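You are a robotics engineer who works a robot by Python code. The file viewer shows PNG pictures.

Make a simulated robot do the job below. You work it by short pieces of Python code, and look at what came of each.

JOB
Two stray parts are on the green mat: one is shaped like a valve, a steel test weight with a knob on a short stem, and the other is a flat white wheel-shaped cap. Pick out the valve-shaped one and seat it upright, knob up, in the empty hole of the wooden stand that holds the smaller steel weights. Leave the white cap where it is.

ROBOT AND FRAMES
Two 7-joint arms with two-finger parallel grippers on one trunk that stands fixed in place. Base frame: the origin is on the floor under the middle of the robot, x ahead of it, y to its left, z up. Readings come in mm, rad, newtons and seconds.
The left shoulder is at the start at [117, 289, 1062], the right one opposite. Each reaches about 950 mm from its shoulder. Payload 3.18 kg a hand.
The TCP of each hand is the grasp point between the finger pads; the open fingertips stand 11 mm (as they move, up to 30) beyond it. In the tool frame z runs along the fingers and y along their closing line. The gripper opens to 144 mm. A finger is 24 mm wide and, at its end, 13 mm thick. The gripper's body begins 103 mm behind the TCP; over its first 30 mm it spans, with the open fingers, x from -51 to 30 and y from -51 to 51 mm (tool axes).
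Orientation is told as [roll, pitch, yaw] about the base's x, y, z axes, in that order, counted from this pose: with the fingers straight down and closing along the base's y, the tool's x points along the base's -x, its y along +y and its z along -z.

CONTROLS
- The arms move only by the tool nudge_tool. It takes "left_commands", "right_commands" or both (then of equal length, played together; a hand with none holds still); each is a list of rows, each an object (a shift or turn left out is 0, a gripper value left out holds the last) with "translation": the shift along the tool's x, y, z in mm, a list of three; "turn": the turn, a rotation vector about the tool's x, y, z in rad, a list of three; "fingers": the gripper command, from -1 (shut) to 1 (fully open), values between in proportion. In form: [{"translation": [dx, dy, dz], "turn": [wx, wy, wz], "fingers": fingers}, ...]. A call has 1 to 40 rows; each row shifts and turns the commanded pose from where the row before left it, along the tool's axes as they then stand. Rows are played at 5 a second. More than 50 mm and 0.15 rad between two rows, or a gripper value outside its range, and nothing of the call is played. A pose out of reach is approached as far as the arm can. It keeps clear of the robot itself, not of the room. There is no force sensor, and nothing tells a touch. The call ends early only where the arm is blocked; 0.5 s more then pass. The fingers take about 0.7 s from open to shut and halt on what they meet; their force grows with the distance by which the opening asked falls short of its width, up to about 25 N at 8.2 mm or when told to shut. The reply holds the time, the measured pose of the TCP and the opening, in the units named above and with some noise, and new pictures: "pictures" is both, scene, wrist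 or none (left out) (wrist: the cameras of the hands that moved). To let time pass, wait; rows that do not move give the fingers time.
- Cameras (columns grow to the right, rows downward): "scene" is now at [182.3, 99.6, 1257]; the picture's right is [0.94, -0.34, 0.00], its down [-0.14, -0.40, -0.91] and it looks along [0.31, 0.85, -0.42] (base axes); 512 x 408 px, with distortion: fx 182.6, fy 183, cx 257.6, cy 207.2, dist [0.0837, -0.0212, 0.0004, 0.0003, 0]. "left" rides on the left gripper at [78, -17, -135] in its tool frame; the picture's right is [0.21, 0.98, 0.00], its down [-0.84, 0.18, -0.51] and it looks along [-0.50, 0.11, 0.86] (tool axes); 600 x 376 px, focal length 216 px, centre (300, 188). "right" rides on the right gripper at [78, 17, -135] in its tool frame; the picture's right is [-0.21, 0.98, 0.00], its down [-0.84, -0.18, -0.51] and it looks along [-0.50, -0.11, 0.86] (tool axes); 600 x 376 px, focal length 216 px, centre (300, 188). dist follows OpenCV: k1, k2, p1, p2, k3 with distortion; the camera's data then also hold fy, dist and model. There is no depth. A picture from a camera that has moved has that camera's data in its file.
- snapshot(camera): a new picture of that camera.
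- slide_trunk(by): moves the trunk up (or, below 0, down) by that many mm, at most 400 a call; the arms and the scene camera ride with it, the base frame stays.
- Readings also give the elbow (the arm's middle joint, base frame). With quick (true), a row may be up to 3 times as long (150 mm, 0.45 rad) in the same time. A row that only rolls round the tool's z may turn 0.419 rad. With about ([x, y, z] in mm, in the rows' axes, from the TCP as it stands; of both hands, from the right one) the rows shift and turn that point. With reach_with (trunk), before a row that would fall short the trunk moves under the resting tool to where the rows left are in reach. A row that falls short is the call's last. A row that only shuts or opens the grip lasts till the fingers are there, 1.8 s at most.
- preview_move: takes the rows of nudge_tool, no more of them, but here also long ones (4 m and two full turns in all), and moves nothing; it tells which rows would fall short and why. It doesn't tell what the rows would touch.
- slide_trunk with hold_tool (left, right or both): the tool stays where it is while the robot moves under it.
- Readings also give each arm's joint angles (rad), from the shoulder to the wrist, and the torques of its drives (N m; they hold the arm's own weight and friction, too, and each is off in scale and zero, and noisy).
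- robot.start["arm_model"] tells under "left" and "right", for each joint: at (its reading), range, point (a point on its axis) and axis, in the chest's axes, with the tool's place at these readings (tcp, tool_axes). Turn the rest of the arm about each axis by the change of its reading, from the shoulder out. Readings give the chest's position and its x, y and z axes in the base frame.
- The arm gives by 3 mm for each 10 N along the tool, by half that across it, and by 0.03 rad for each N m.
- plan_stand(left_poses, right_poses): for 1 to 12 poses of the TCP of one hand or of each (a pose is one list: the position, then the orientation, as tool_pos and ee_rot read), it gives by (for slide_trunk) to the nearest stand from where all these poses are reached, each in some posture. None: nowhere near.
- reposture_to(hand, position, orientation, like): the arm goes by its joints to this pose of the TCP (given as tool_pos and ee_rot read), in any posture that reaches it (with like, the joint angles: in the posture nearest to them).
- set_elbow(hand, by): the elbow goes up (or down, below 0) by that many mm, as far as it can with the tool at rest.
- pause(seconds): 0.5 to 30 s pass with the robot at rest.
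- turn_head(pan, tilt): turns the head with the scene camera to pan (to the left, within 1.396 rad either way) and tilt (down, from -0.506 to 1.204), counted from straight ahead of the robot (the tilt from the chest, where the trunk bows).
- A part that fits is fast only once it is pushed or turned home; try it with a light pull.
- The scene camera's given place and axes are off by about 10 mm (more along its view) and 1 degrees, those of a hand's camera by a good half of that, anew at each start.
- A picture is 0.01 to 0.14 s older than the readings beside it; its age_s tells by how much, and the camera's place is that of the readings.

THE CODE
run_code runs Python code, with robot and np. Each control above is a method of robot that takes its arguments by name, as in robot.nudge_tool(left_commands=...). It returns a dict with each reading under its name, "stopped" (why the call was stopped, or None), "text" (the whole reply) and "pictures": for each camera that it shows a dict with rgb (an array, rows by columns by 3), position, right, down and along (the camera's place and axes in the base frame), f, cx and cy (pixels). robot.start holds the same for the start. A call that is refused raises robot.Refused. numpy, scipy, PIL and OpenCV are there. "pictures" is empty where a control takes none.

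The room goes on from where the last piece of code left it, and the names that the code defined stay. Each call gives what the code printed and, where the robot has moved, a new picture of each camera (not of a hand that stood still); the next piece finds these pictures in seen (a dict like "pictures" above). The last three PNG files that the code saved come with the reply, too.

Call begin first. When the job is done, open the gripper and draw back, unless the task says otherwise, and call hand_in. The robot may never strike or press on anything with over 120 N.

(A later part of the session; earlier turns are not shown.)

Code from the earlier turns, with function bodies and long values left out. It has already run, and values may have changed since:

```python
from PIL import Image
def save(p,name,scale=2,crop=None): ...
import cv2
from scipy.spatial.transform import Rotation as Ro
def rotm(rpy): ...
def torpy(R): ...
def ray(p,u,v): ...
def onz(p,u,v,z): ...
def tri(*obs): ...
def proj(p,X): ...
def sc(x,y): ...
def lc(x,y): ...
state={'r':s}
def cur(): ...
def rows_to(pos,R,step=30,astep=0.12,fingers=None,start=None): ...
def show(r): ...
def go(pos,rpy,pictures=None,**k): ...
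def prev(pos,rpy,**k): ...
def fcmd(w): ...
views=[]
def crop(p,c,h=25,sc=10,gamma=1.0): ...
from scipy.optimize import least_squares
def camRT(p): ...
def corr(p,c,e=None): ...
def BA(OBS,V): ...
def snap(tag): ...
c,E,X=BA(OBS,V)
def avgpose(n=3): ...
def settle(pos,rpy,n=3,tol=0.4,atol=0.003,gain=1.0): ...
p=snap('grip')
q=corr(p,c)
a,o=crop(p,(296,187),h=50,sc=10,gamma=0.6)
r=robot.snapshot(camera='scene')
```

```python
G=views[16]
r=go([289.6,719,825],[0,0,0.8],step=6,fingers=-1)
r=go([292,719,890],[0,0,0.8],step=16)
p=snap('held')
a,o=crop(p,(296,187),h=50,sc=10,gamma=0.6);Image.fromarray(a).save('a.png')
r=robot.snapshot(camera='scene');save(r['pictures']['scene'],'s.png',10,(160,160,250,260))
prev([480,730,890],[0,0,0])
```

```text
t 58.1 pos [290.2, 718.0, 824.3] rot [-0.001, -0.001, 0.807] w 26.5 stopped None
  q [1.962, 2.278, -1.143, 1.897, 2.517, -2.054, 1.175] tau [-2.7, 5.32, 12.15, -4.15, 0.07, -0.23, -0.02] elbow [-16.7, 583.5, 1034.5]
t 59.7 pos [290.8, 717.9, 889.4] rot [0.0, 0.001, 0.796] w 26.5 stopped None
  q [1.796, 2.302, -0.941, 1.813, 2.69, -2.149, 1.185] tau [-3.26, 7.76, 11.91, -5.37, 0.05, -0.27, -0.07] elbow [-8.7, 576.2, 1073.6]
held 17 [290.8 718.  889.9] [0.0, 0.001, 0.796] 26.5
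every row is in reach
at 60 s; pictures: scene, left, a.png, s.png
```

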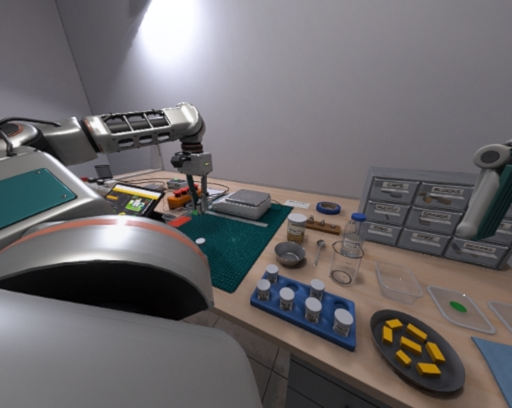

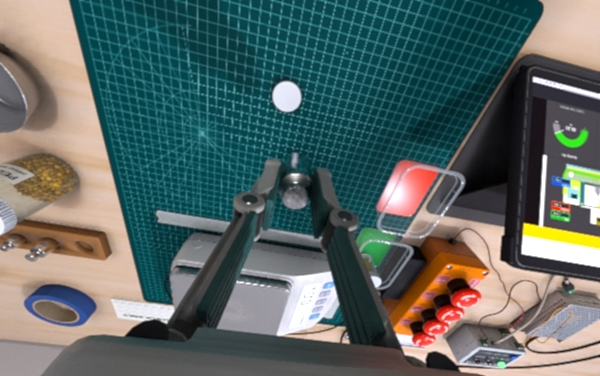

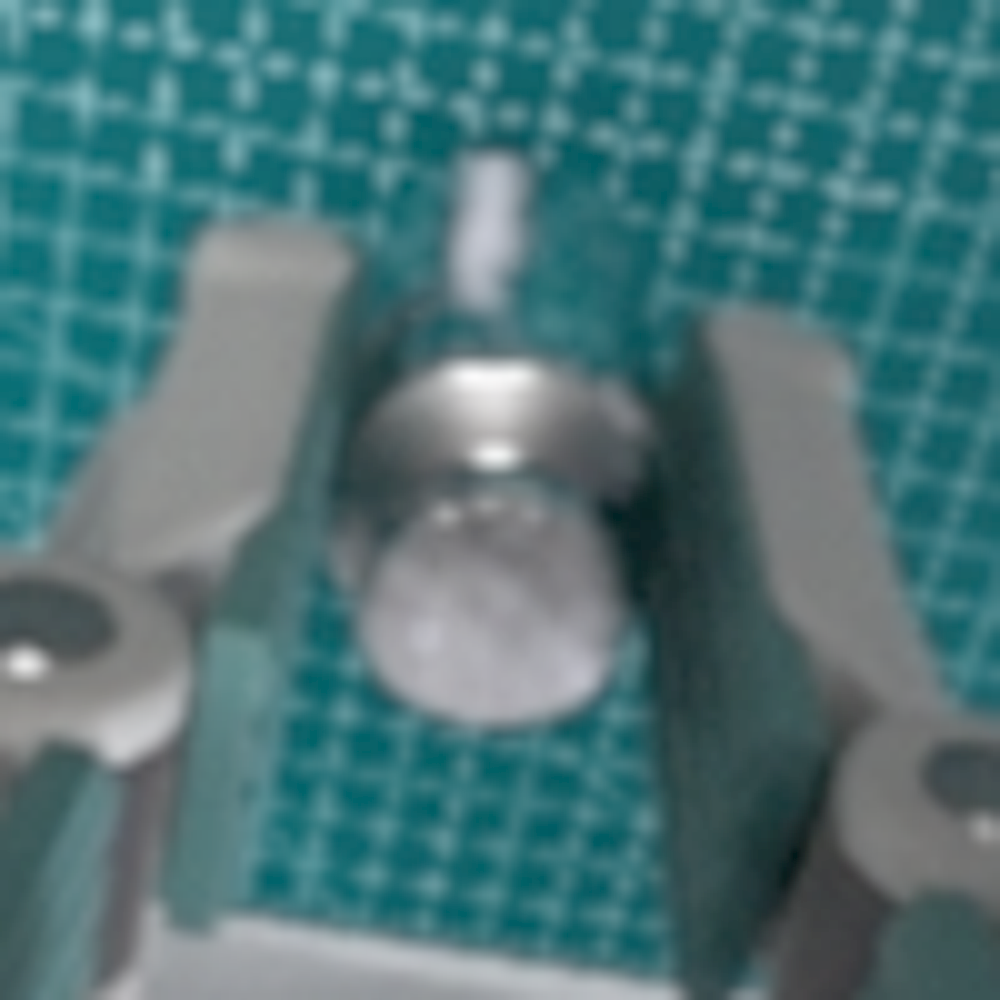

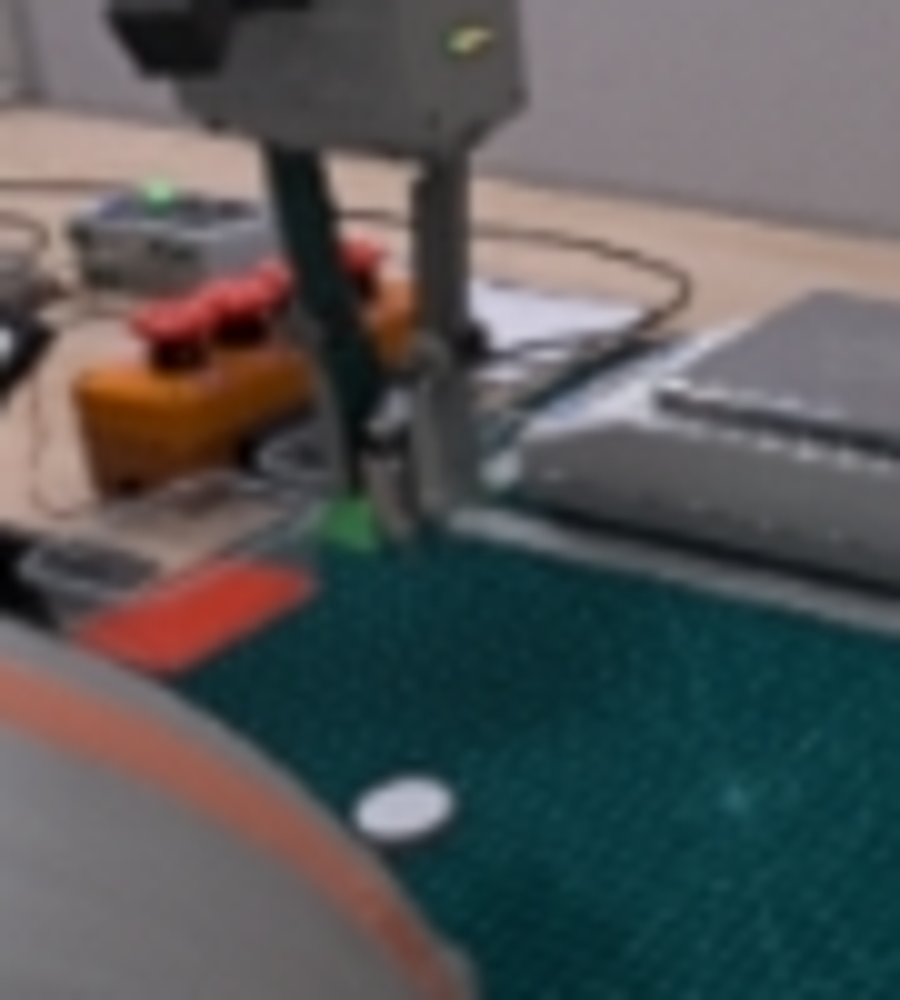

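```python
r=go([480,705,900],[0,0,0.7],step=22)
r=go([680,686,880],[0,0,0.4],step=22)
r=go([688,682.7,860],[0,0,-0.8],astep=0.1)
p=snap('over');save(p,'l.png',2.5)
a,o=crop(p,(296,170),h=50,sc=10,gamma=0.7);Image.fromarray(a).save('a.png')
```

```text
t 62.5 pos [480.1, 707.0, 900.3] rot [0.0, -0.002, 0.7] w 26.5 stopped None
  q [1.18, 1.88, -0.244, 1.527, 2.677, -2.292, 1.419] tau [6.4, 14.46, 11.85, -3.66, -0.1, -0.11, 0.01] elbow [162.0, 635.6, 1059.3]
t 65.1 pos [680.4, 684.8, 879.2] rot [0.001, 0.0, 0.402] w 26.5 stopped None
  q [-0.077, 2.208, 0.586, 0.876, 2.751, -1.988, 0.791] tau [16.63, 10.22, 8.53, -6.78, -0.12, -0.13, -0.06] elbow [363.7, 571.0, 1097.5]
t 68.3 pos [687.9, 682.8, 859.6] rot [-0.001, 0.003, -0.8] w 26.5 stopped None
  q [-0.209, 2.152, 0.838, 0.876, 2.618, -2.042, -0.339] tau [16.03, 9.73, 8.82, -5.46, -0.07, -0.21, -0.07] elbow [367.8, 580.6, 1071.6]
over 18 [688.  682.9 859.8] [-0.001, 0.001, -0.8] 26.5
at 69 s; pictures: scene, left, l.png, a.png
```

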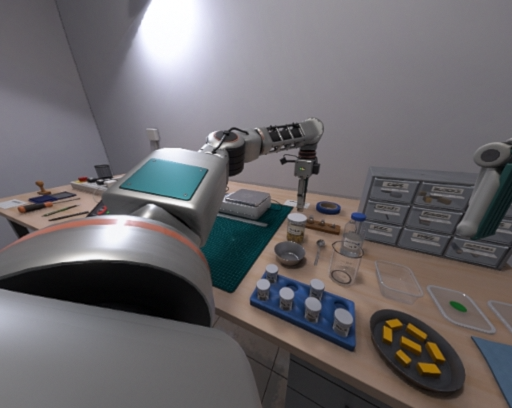

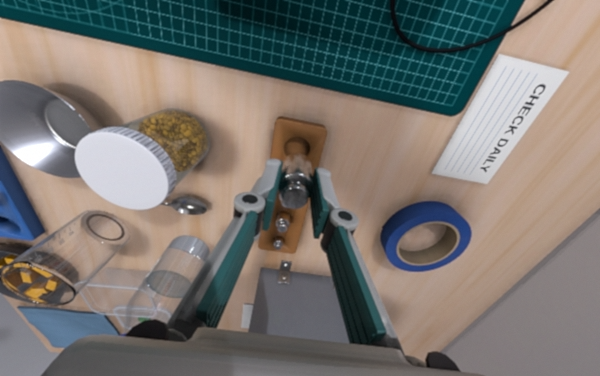

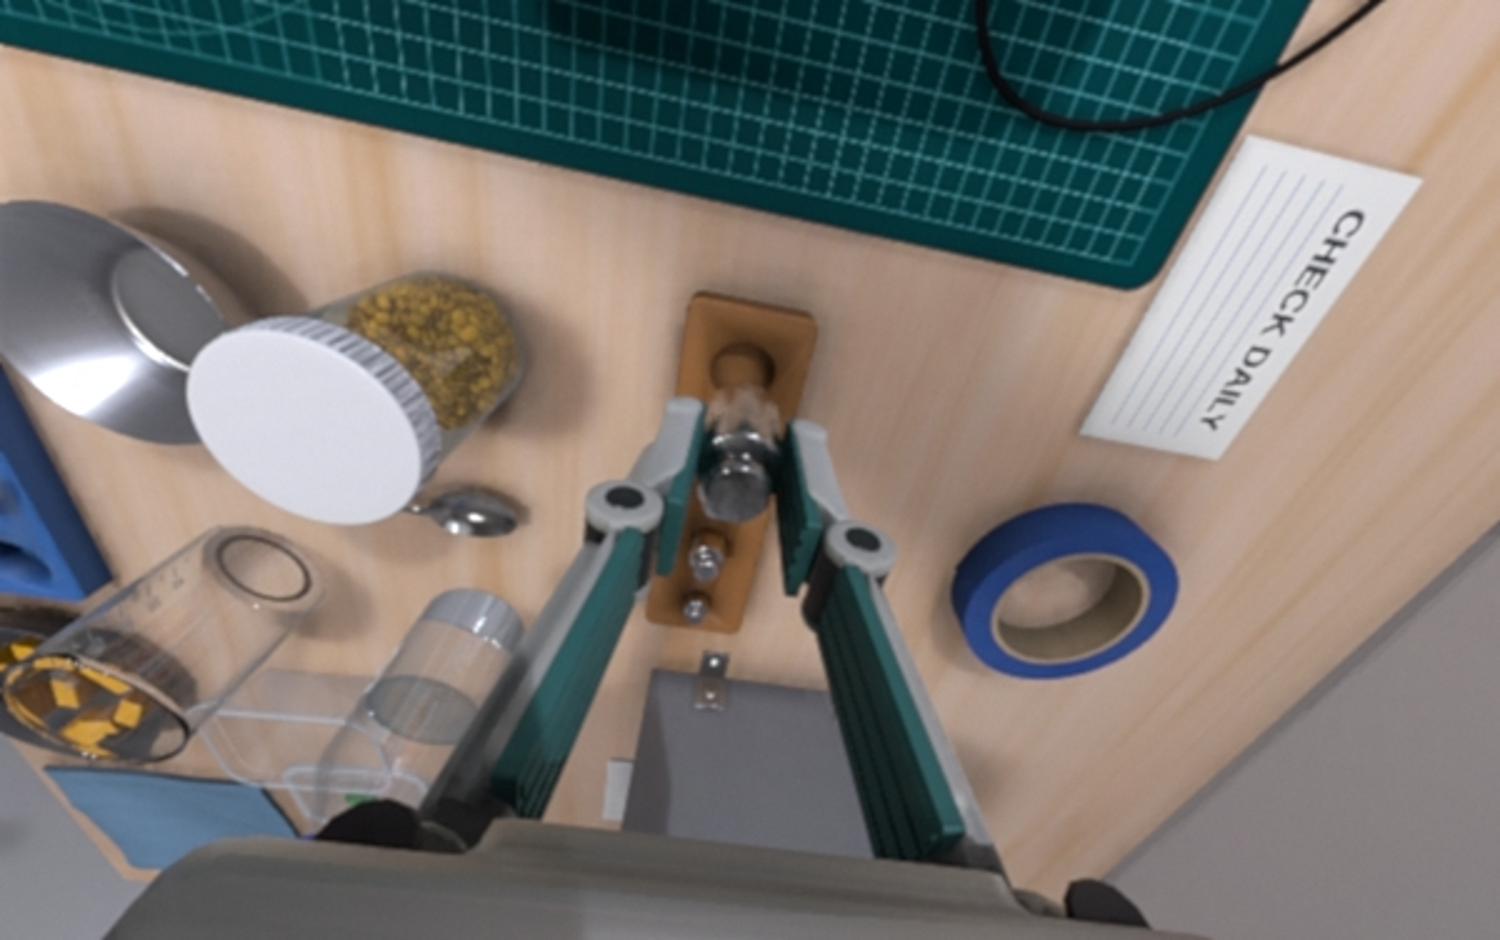

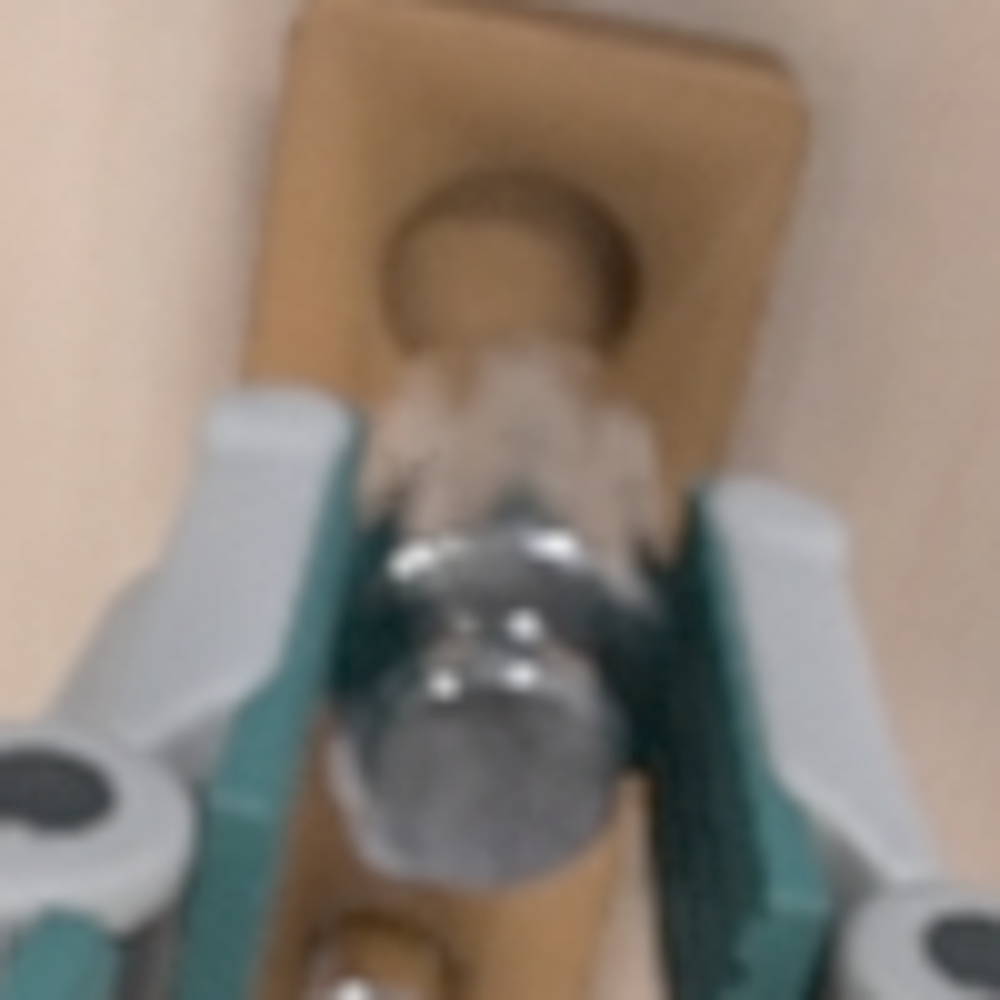

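```python
def circ(C,rad,R=np.eye(3),n=72):
    t=np.linspace(0,2*np.pi,n);return np.array(C)+rad*(np.outer(np.cos(t),R[:,0])+np.outer(np.sin(t),R[:,1]))
def overlay(p,cen,curves,h=35,sc=14,gamma=0.7,stretch=True):
    a,o=crop(p,cen,h=h,sc=sc,gamma=gamma);a=np.ascontiguousarray(a);q=corr(p,c)
    for pts,col in curves:
        for X_ in pts:
            u=(proj(q,X_)-o)*sc;cv2.circle(a,(int(round(u[0])),int(round(u[1]))),1,col,-1)
    return a
def wcurves(p,wt=(0,0),rad=13.6):
    R,t=p['R'],p['tcp']
    return [(circ(t+R@np.array([wt[0],wt[1],z]),r_,R),col) for z,r_,col in [(49.4,rad,(255,255,0)),(10.3,rad,(255,0,255)),(-3.0,10,(0,255,255))]]
for i in (15,16):
    p=views[i];q=corr(p,c)
    print(i,'weight in tool',p['R'].T@(np.array([289.1,718.4,752.2])-p['tcp']),p['R'].T@(X['sh']-p['tcp']))
Hc=X['hole'].copy()
t=[overlay(views[i],(296,180),wcurves(views[i]),h=35,sc=10) for i in (15,17,18)]
t2=[overlay(views[i],(296,160),[(circ(Hc,14.6),(255,0,0))],h=35,sc=10) for i in (3,4,18)]
Image.fromarray(np.hstack(t)).save('a.png');Image.fromarray(np.hstack(t2)).save('b.png')
```

```text
15 weight in tool [ 0.30925017  0.34833524 49.50306078] [ 0.53997169  0.25292316 10.44160315]
16 weight in tool [ 0.38342606  0.13671516 49.40449669] [ 0.61414758  0.04130308 10.34303906]
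at 69 s; pictures: none, as the robot has not moved
```

View /workdir/runs/start0/a.png

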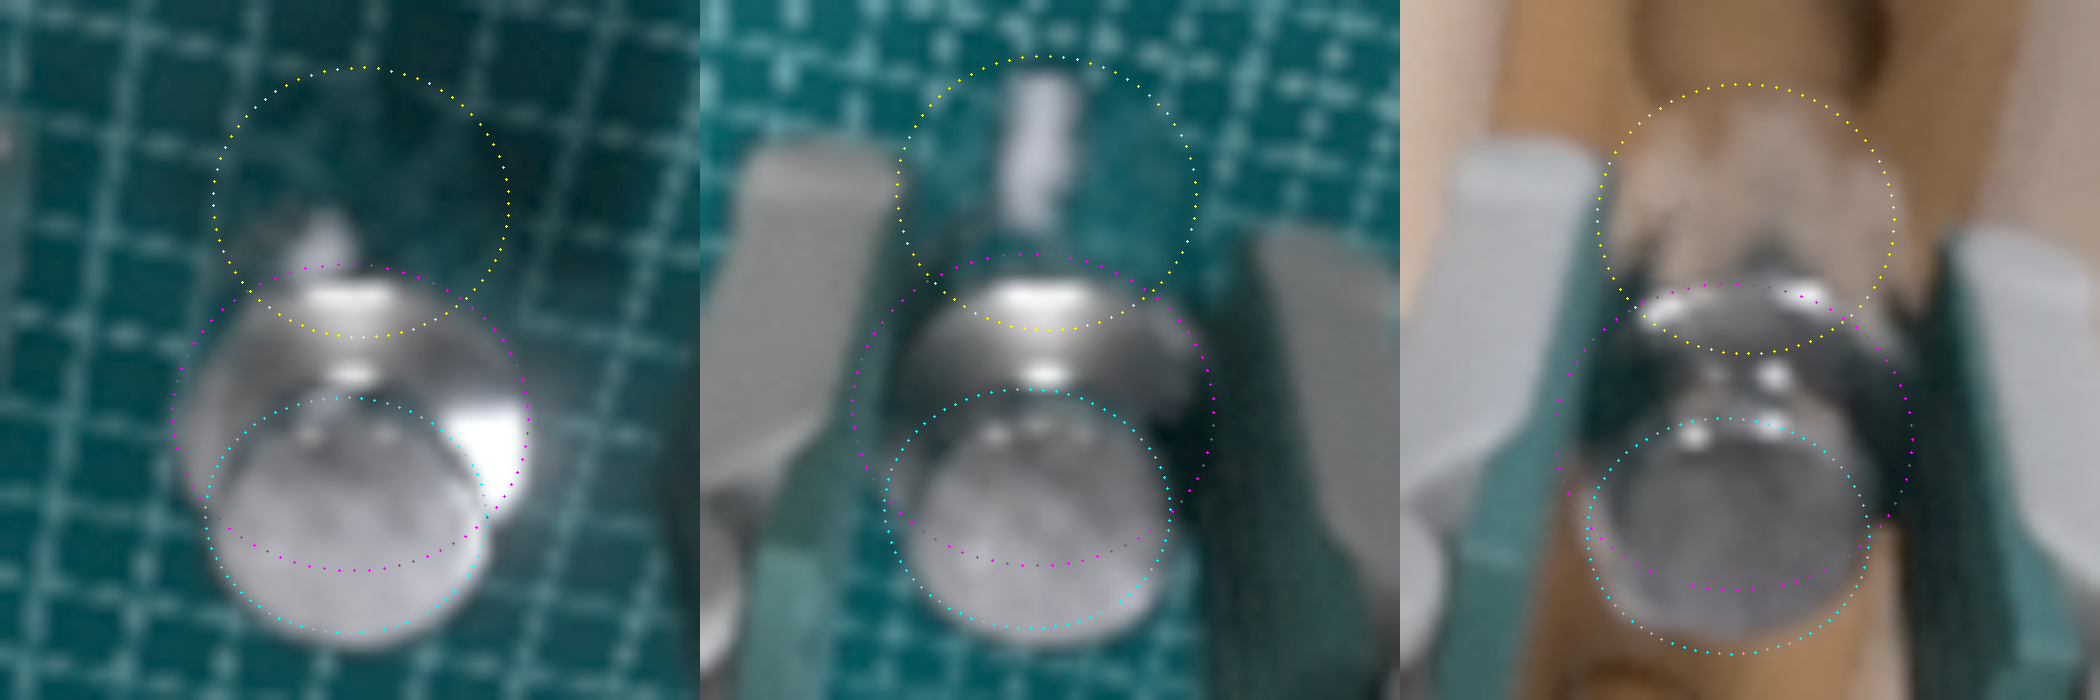

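View /workdir/runs/start0/b.png

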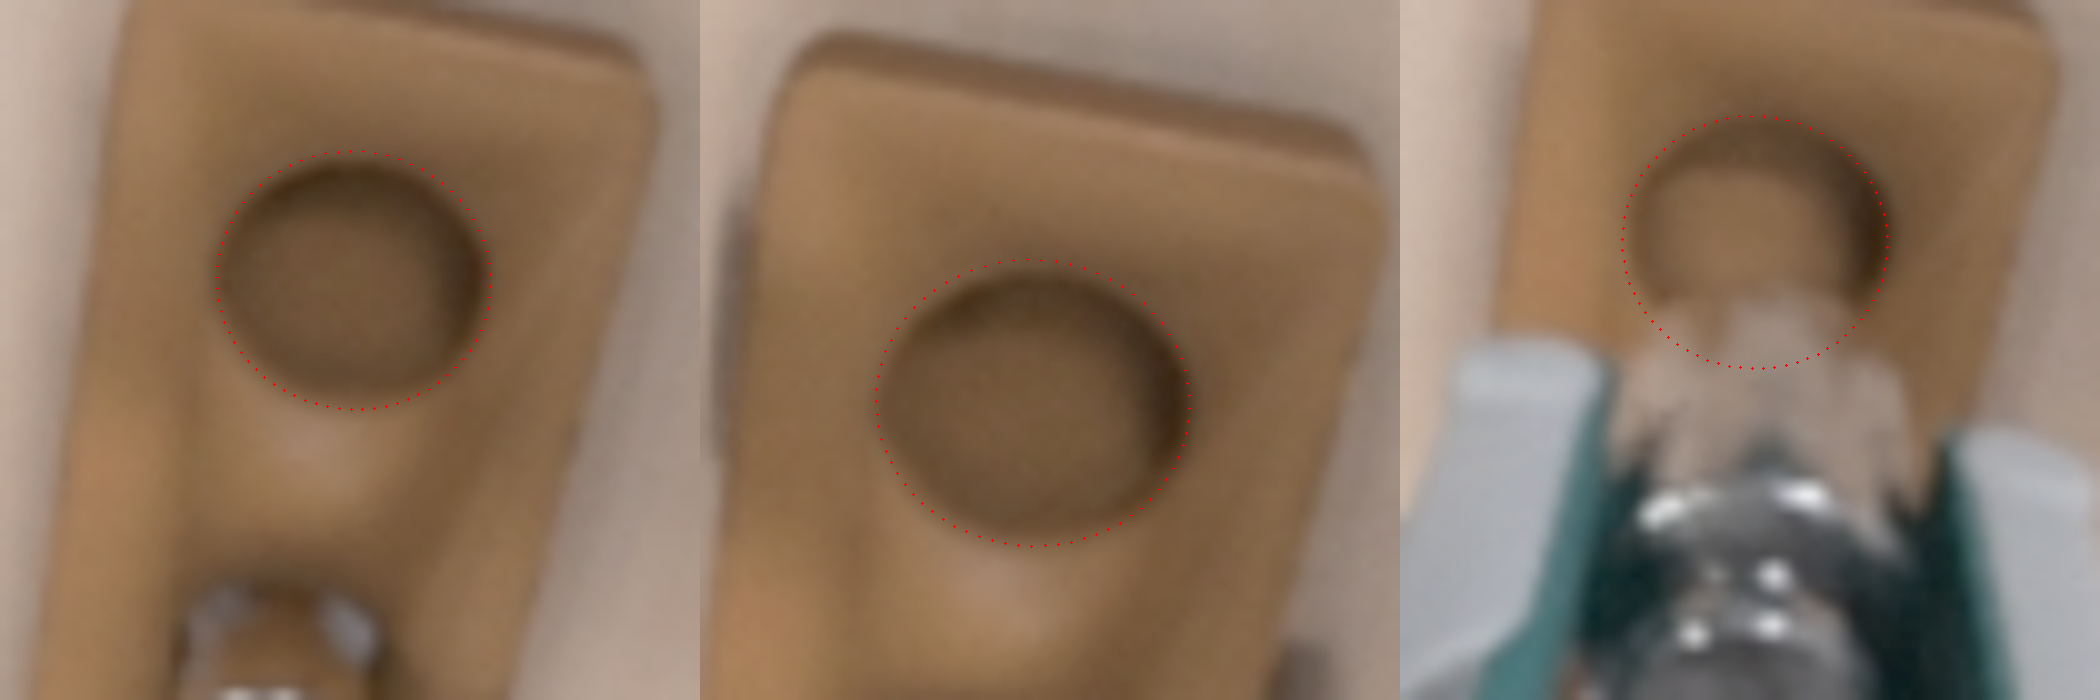

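```python
for i,p in enumerate(views):
    Rc,tc=camRT(p)
    rel=p['R'].T@Rc
    if i==0: rel0=rel
    print(i,p['tag'],(p['R'].T@(tc-p['tcp'])).round(2),Ro.from_matrix(rel@rel0.T).as_rotvec().round(4),p['age_s'],np.round(torpy(p['R']),3))
print(robot.snapshot(camera='left')['text'])
```

```text
0 hole [  79.13  -14.96 -132.6 ] [0. 0. 0.] 0.021 [-0.001 -0.004  0.768]
1 hole [  78.47  -13.29 -131.52] [-0.0005  0.0029  0.0053] 0.032 [ 3.000e-03 -1.000e-03  1.509e+00]
2 hole [  78.17  -16.4  -132.23] [ 0.0001 -0.0002  0.0021] 0.049 [-0.001  0.002 -0.006]
3 hole [  78.3   -17.   -133.73] [-0.0024  0.0002  0.0032] 0.043 [-0.004 -0.    -0.797]
4 hole [  78.08  -16.28 -132.49] [-0.0017  0.0017  0.0026] 0.034 [ 0.006  0.004 -0.804]
5 hole [  79.12  -18.41 -133.86] [-0.0038  0.003   0.    ] 0.025 [-0.002 -0.005 -0.8  ]
6 mid [  78.18  -15.39 -134.5 ] [ 0.0007  0.0002 -0.0007] 0.034 [ 0.005  0.001 -0.8  ]
7 weight [  79.84  -16.99 -132.79] [-0.0002  0.0017  0.0018] 0.031 [-0.003 -0.003 -0.8  ]
8 weight [  78.    -15.87 -131.16] [-0.0011  0.004   0.0031] 0.045 [-0.001 -0.001  0.002]
9 weight [  78.34  -16.16 -133.15] [0.0018 0.0023 0.0009] 0.023 [0.004 0.004 0.799]
10 weight [  78.41  -16.09 -133.25] [0.0019 0.0022 0.0013] 0.048 [0.004 0.004 0.799]
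11 lean [  78.11  -16.75 -132.85] [-0.0008  0.0009 -0.0005] 0.052 [0.499 0.006 0.801]
12 lean [  77.86  -17.41 -133.65] [-0.0018  0.0019  0.0004] 0.029 [ 0.002 -0.501  0.802]
13 weight [  78.23  -15.99 -132.5 ] [-0.0006  0.0045 -0.0009] 0.022 [-0.002 -0.003  0.794]
14 weight [  77.43  -17.04 -132.85] [-0.0002  0.001  -0.0005] 0.044 [0.006 0.002 0.798]
15 weight [  78.42  -16.6  -133.21] [-0.     -0.0004  0.0018] 0.039 [-0.004  0.008  0.798]
16 grip [  78.5   -16.67 -133.31] [-0.     -0.0005  0.0017] 0.045 [-0.004  0.008  0.798]
17 held [  76.95  -15.17 -131.32] [-0.0003 -0.0006  0.0005] 0.024 [0.    0.001 0.796]
18 over [  79.18  -15.93 -132.11] [-0.0017  0.0025  0.    ] 0.03 [-0.001  0.001 -0.8  ]
taken
at 69 s; pictures: none, as the robot has not moved
```

```python
def rel(d,n=1,fingers=None,pre=0):
    R=rotm([0,0,-0.8]);t=(R.T@np.array(d,float)/n).tolist()
    rows=[{'translation':t} for i in range(n)]
    if fingers is not None:
        for w in rows: w['fingers']=fingers
    r=robot.nudge_tool(left_commands=rows);state['r']=r;show(r);return r
rel([0,0,-39.5],n=6)
p=snap('low');save(p,'l.png',2.5)
t2=[overlay(v,(296,165),[(circ(Hc,14.4),(255,0,0))],h=45,sc=10) for v in (views[4],p)]
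Image.fromarray(np.hstack(t2)).save('b.png')
```

```text
t 70.4 pos [688.6, 683.3, 820.6] rot [-0.001, 0.003, -0.799] w 26.5 stopped None
  q [-0.251, 2.114, 0.831, 0.942, 2.555, -1.937, -0.367] tau [16.22, 8.86, 9.06, -5.03, -0.15, -0.13, -0.11] elbow [366.3, 586.7, 1056.8]
low 19 [688.4 683.4 820.5] [-0.001, 0.003, -0.8] 26.5
at 71 s; pictures: scene, left, l.png, b.png
```

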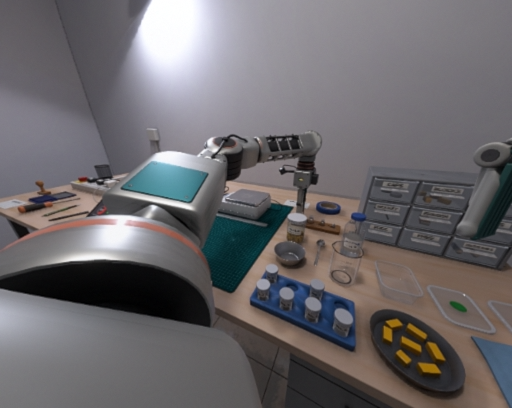

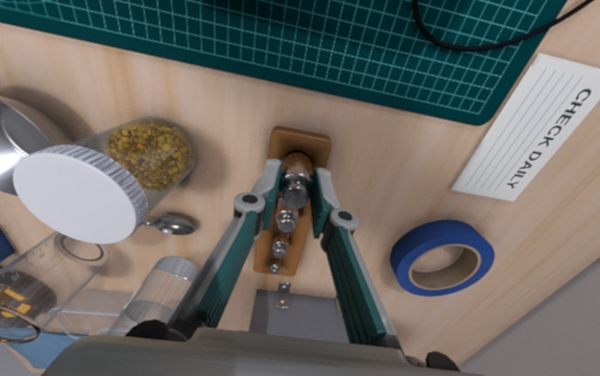

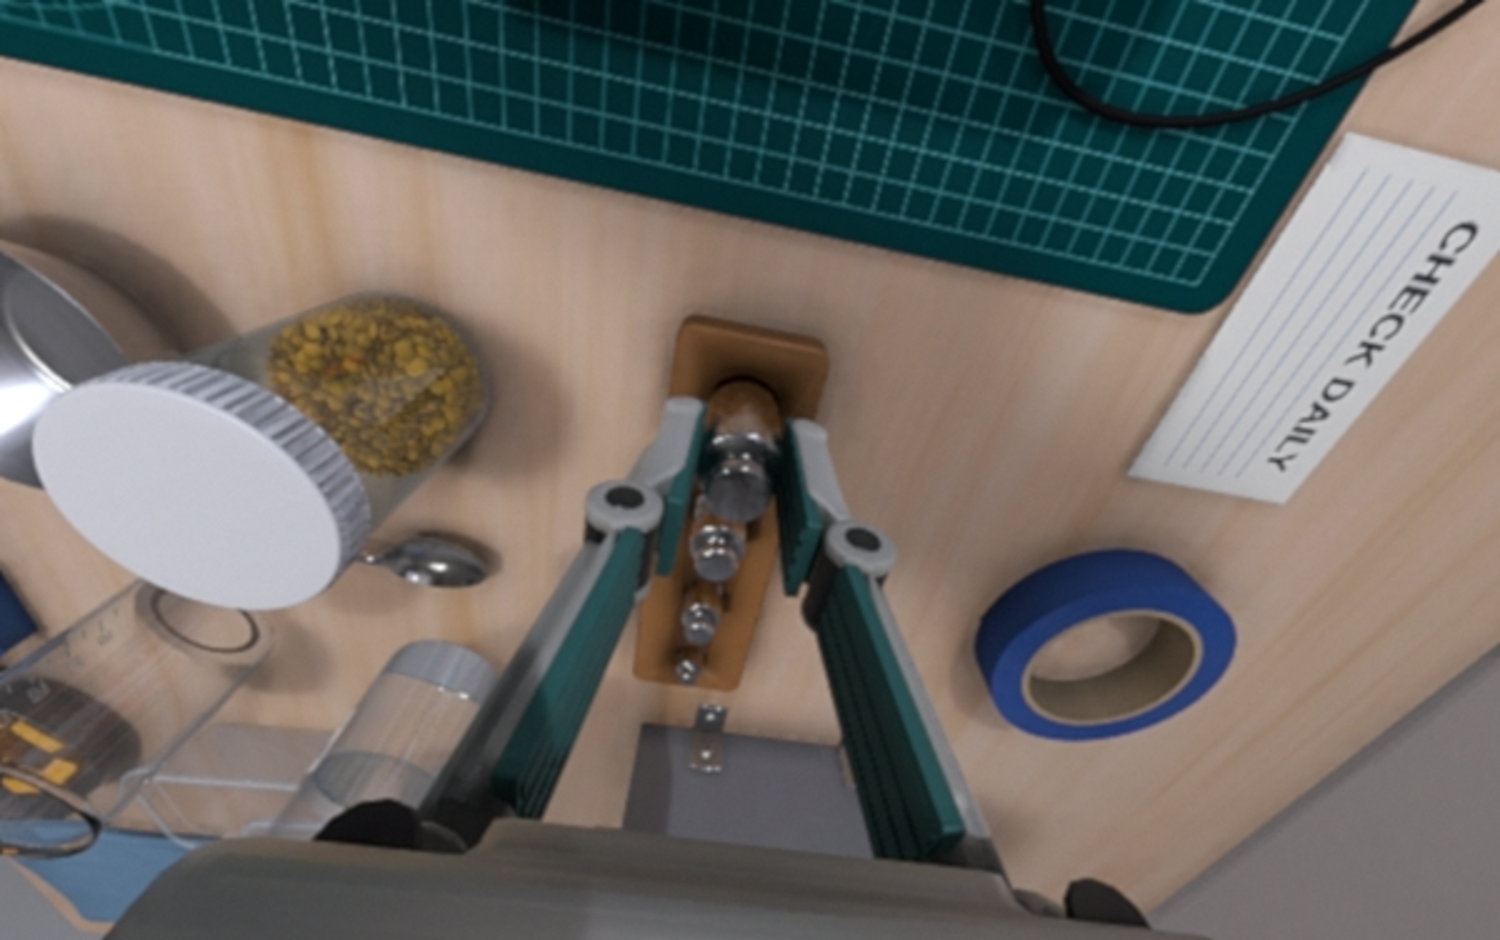

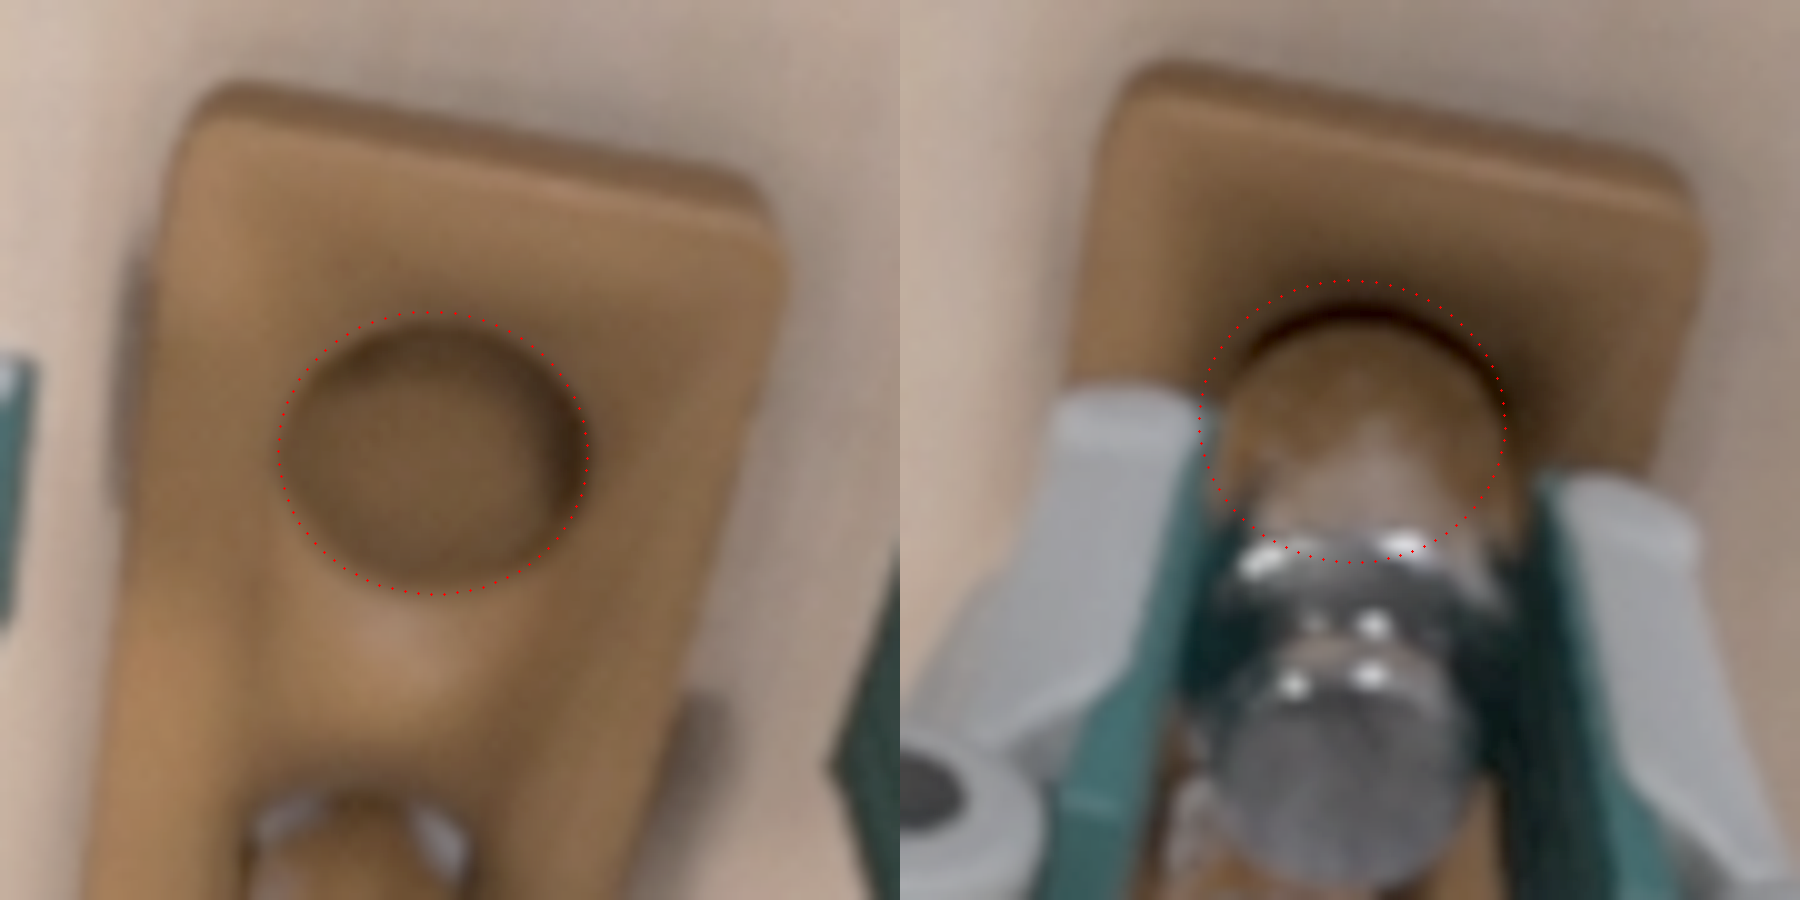

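```python
Rt=rotm([0,0,-0.8]);ex,ey=Rt[:,0],Rt[:,1]
SC=8;HH=40
def rect(p,z,cen=Hc):
    q=corr(p,c);g=(np.arange(2*HH*SC)+0.5)/SC-HH
    Pw=np.array([cen[0],cen[1],z])+g[None,:,None]*ey-g[:,None,None]*ex
    d=Pw-q['position'];zz=d@q['along']
    u=q['cx']+q['f']*(d@q['right'])/zz-0.5;v=q['cy']+q['f']*(d@q['down'])/zz-0.5
    return cv2.remap(np.array(p['rgb']).astype(np.float32),u.astype(np.float32),v.astype(np.float32),cv2.INTER_CUBIC)
def edgefit(im,c0,r0,angs,sign,w=2.0):
    from scipy.ndimage import map_coordinates,gaussian_filter
    g=gaussian_filter(np.log(im.mean(2).clip(3)),2);pts=[]
    for a in angs:
        rr=np.arange(r0-w,r0+w,0.05);x=c0[0]+rr*np.sin(a);y=c0[1]-rr*np.cos(a)
        pr=map_coordinates(g,[(y+HH)*SC-.5,(x+HH)*SC-.5],order=1);k=np.argmax(sign*np.gradient(pr));pts.append((x[k],y[k]))
    return np.array(pts)
def cfit(pts,r=None):
    f=lambda x:np.linalg.norm(pts-x[:2],axis=1)-(x[2] if r is None else r)
    so=least_squares(f,[0,0,14.],loss='soft_l1',f_scale=0.15);return so.x.round(2),np.std(so.fun).round(2)
for i in range(5):
    im=rect(views[i],764.5);print('hole',i,cfit(edgefit(im,(0,0),14.2,np.linspace(0,6.28,60),1)))
A=rect(views[4],764.5)
wb_cam=None
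q=corr(views[16],c);Rc=np.array([q['right'],q['down'],q['along']]);wb_cam=Rc@(np.array([289.1,718.4,752.2])-q['position'])
def measure(p):
    B=rect(p,764.5)
    fa=lambda I:cv2.GaussianBlur((np.log(I[...,2].clip(3))-np.log(I[...,0].clip(3))).astype(np.float32),(0,0),3)
    m=np.zeros(A.shape[:2],np.uint8);m[:(HH-14)*SC]=1;m[(HH-21)*SC:,(HH-17)*SC:(HH+17)*SC]=0
    ga=lambda I:cv2.GaussianBlur(np.log(I[...,2].clip(3)).astype(np.float32),(0,0),3)
    out=[]
    for f in (fa,ga):
        Wm=np.eye(2,3,dtype=np.float32);cc,Wm=cv2.findTransformECC(f(A),f(B),Wm,cv2.MOTION_TRANSLATION,(3,100,1e-6),m,1);out.append(Wm[:,2]/SC)
    q=corr(p,c);Rc=np.array([q['right'],q['down'],q['along']]);wb=q['position']+Rc.T@wb_cam
    print('stand shift (right,down) mm',np.round(out,2),'weight base by model',wb.round(2),'rel',round((wb-Hc)@ey,2),round(-(wb-Hc)@ex,2))
    Wi=rect(p,wb[2]);pts=edgefit(Wi,(0.5,0),13.6,np.linspace(-0.9,1.1,30),-1)
    print('weight edge fit',cfit(pts),cfit(pts,13.6))
    Image.fromarray(np.hstack([255*(I.clip(0,255)/255)**0.7 for I in (A,B,Wi)]).astype(np.uint8)).save('a.png')
measure(views[19])
```

```text
hole 0 (array([ 1.04,  0.04, 14.5 ]), np.float64(0.72))
hole 1 (array([-0.4 , -0.56, 14.2 ]), np.float64(0.25))
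hole 2 (array([ 0.19,  0.82, 14.25]), np.float64(0.35))
hole 3 (array([-0.11,  0.43, 13.87]), np.float64(0.39))
hole 4 (array([ 0.41,  0.55, 13.98]), np.float64(0.41))
stand shift (right,down) mm [[0.34 0.76]
 [0.29 0.76]] weight base by model [688.78 683.61 770.25] rel 1.2 -0.04
weight edge fit (array([ 0.94,  0.47, 13.46]), np.float64(0.08)) (array([ 0.92,  0.63, 14.  ]), np.float64(0.08))
at 71 s; pictures: a.png
```

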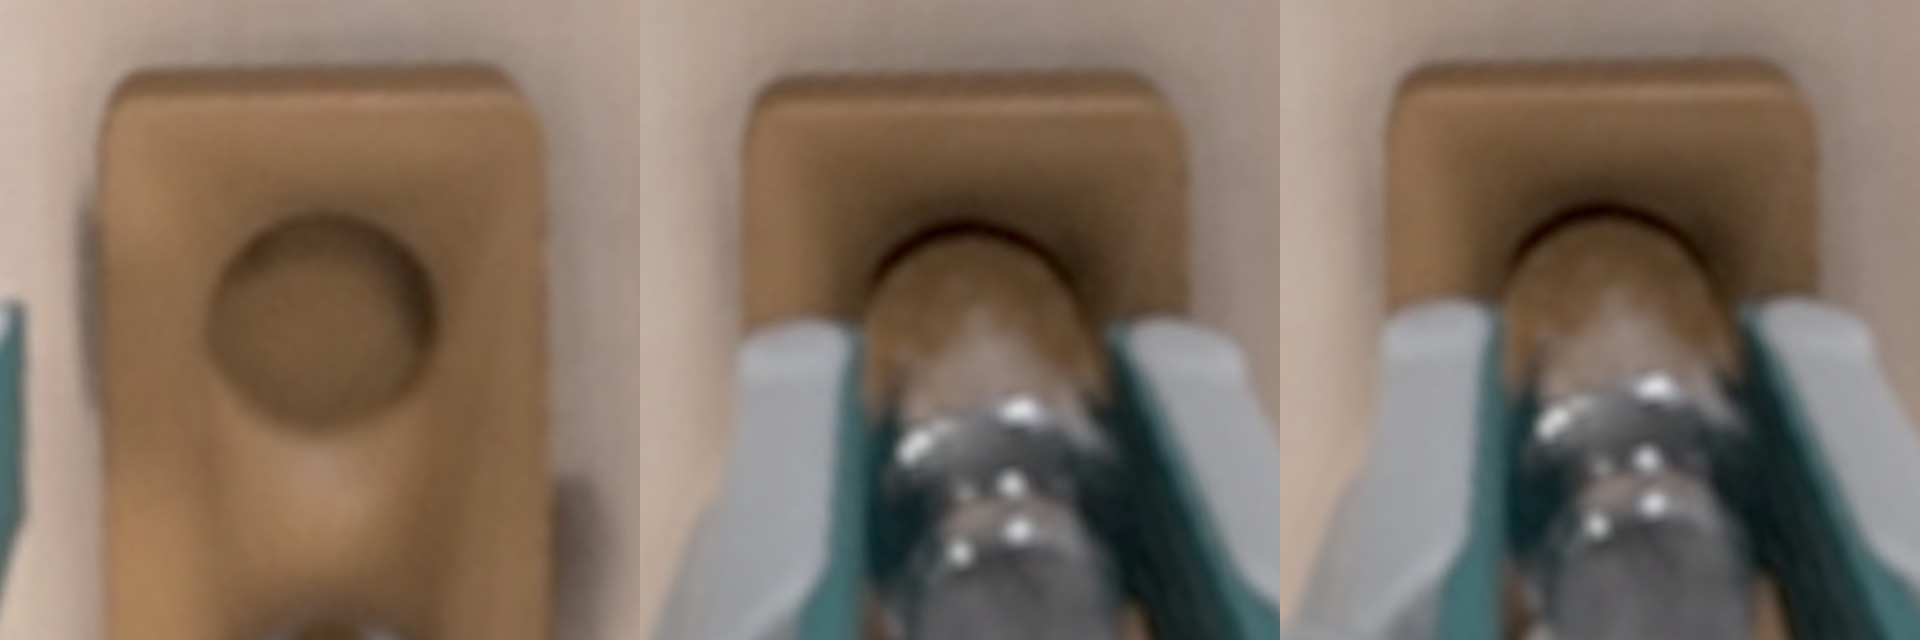

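```python
rel(-0.3*ey-0.6*ex+np.array([0,0,-3.0]),n=2)
p=snap('low');measure(p)
```

```text
t 71.7 pos [688.4, 682.3, 816.1] rot [-0.001, 0.003, -0.8] w 26.5 stopped None
  q [-0.253, 2.108, 0.831, 0.951, 2.55, -1.927, -0.367] tau [16.67, 8.65, 9.11, -4.92, -0.15, -0.09, -0.02] elbow [365.7, 590.4, 1051.8]
low 20 [688.4 682.1 816.2] [-0.001, 0.003, -0.8] 26.5
stand shift (right,down) mm [[ 0.48 -0.31]
 [ 0.35 -0.25]] weight base by model [687.74 683.84 768.1 ] rel 0.62 -0.93
weight edge fit (array([ 0.84,  0.26, 13.82]), np.float64(0.08)) (array([8.5e-01, 1.0e-02, 1.4e+01]), np.float64(0.08))
at 72 s; pictures: scene, left, a.png
```

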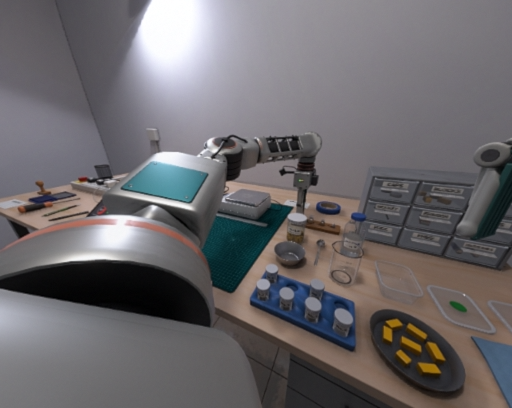

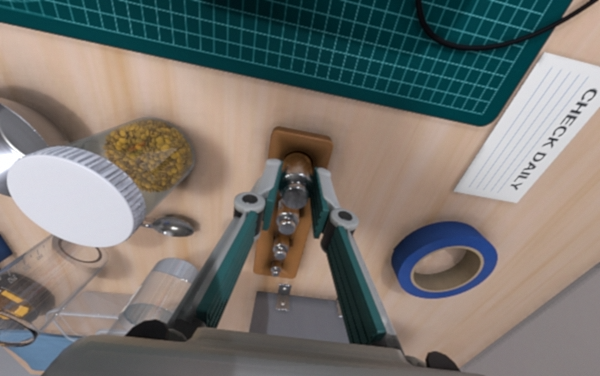

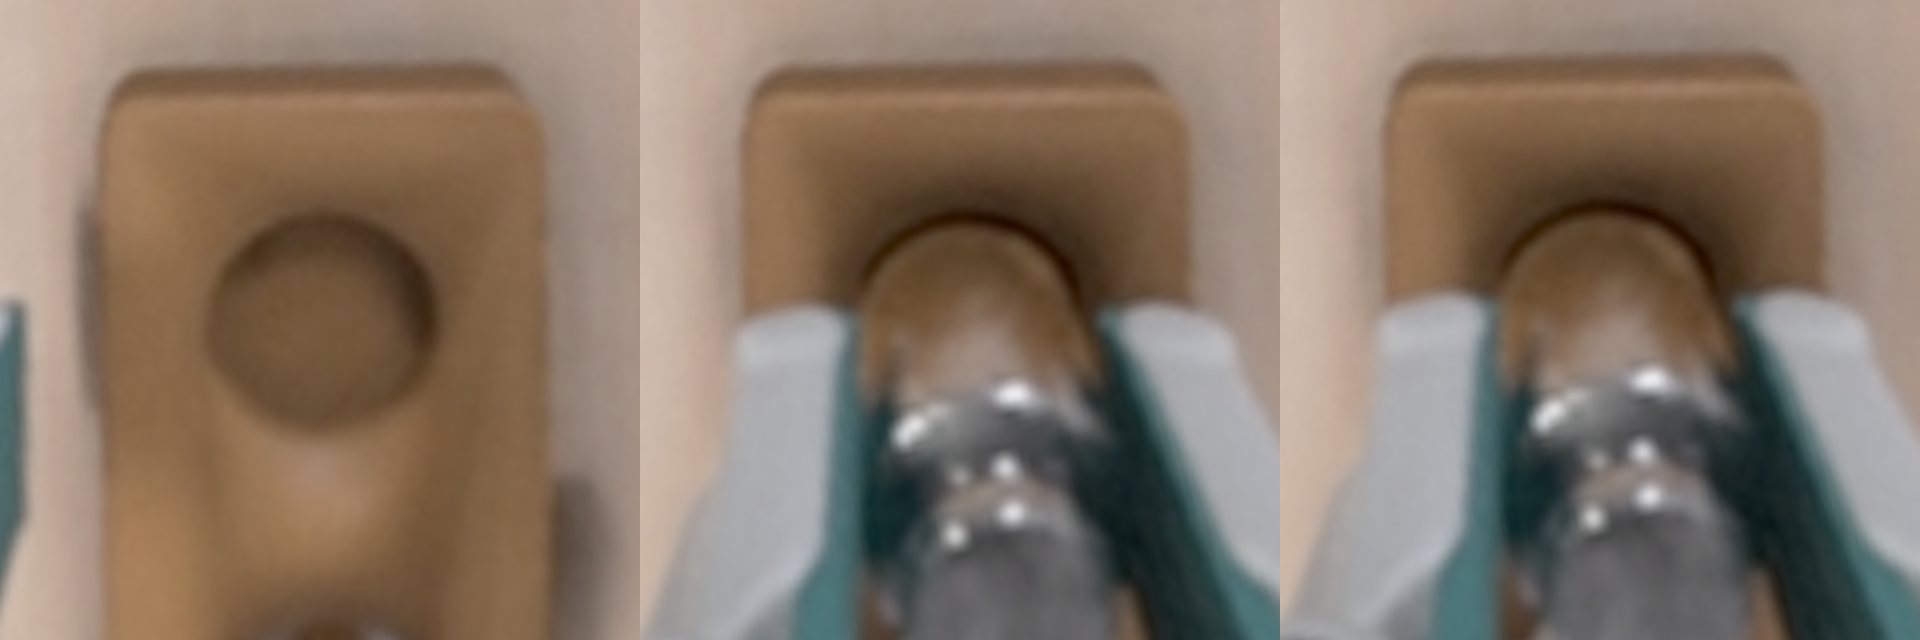

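```python
rel([0,0,-6.0],n=4)
p=snap('in');print(corr(p,c)['position'],corr(views[20],c)['position']);measure(p)
Image.fromarray(np.hstack([crop(v,(296,175),h=50,sc=8,gamma=0.7)[0] for v in (views[20],p)])).save('b.png')
```

```text
t 73.5 pos [687.9, 682.9, 809.8] rot [-0.001, 0.001, -0.8] w 26.5 stopped None
  q [-0.262, 2.105, 0.829, 0.956, 2.541, -1.909, -0.374] tau [15.9, 8.58, 9.43, -4.88, -0.11, -0.12, -0.08] elbow [363.8, 588.0, 1050.8]
in 21 [687.8 683.  809.7] [-0.001, 0.003, -0.8] 26.5
[620.03506123 733.66363276 942.33622453] [620.41683006 733.15982667 950.1367291 ]
stand shift (right,down) mm [[ 0.09 -1.19]
 [-0.05 -1.17]] weight base by model [687.42 684.18 760.36] rel 0.62 -1.4
weight edge fit (array([ 0.59,  0.36, 14.11]), np.float64(0.16)) (array([ 0.68, -0.21, 14.  ]), np.float64(0.19))
at 74 s; pictures: scene, left, a.png, b.png
```

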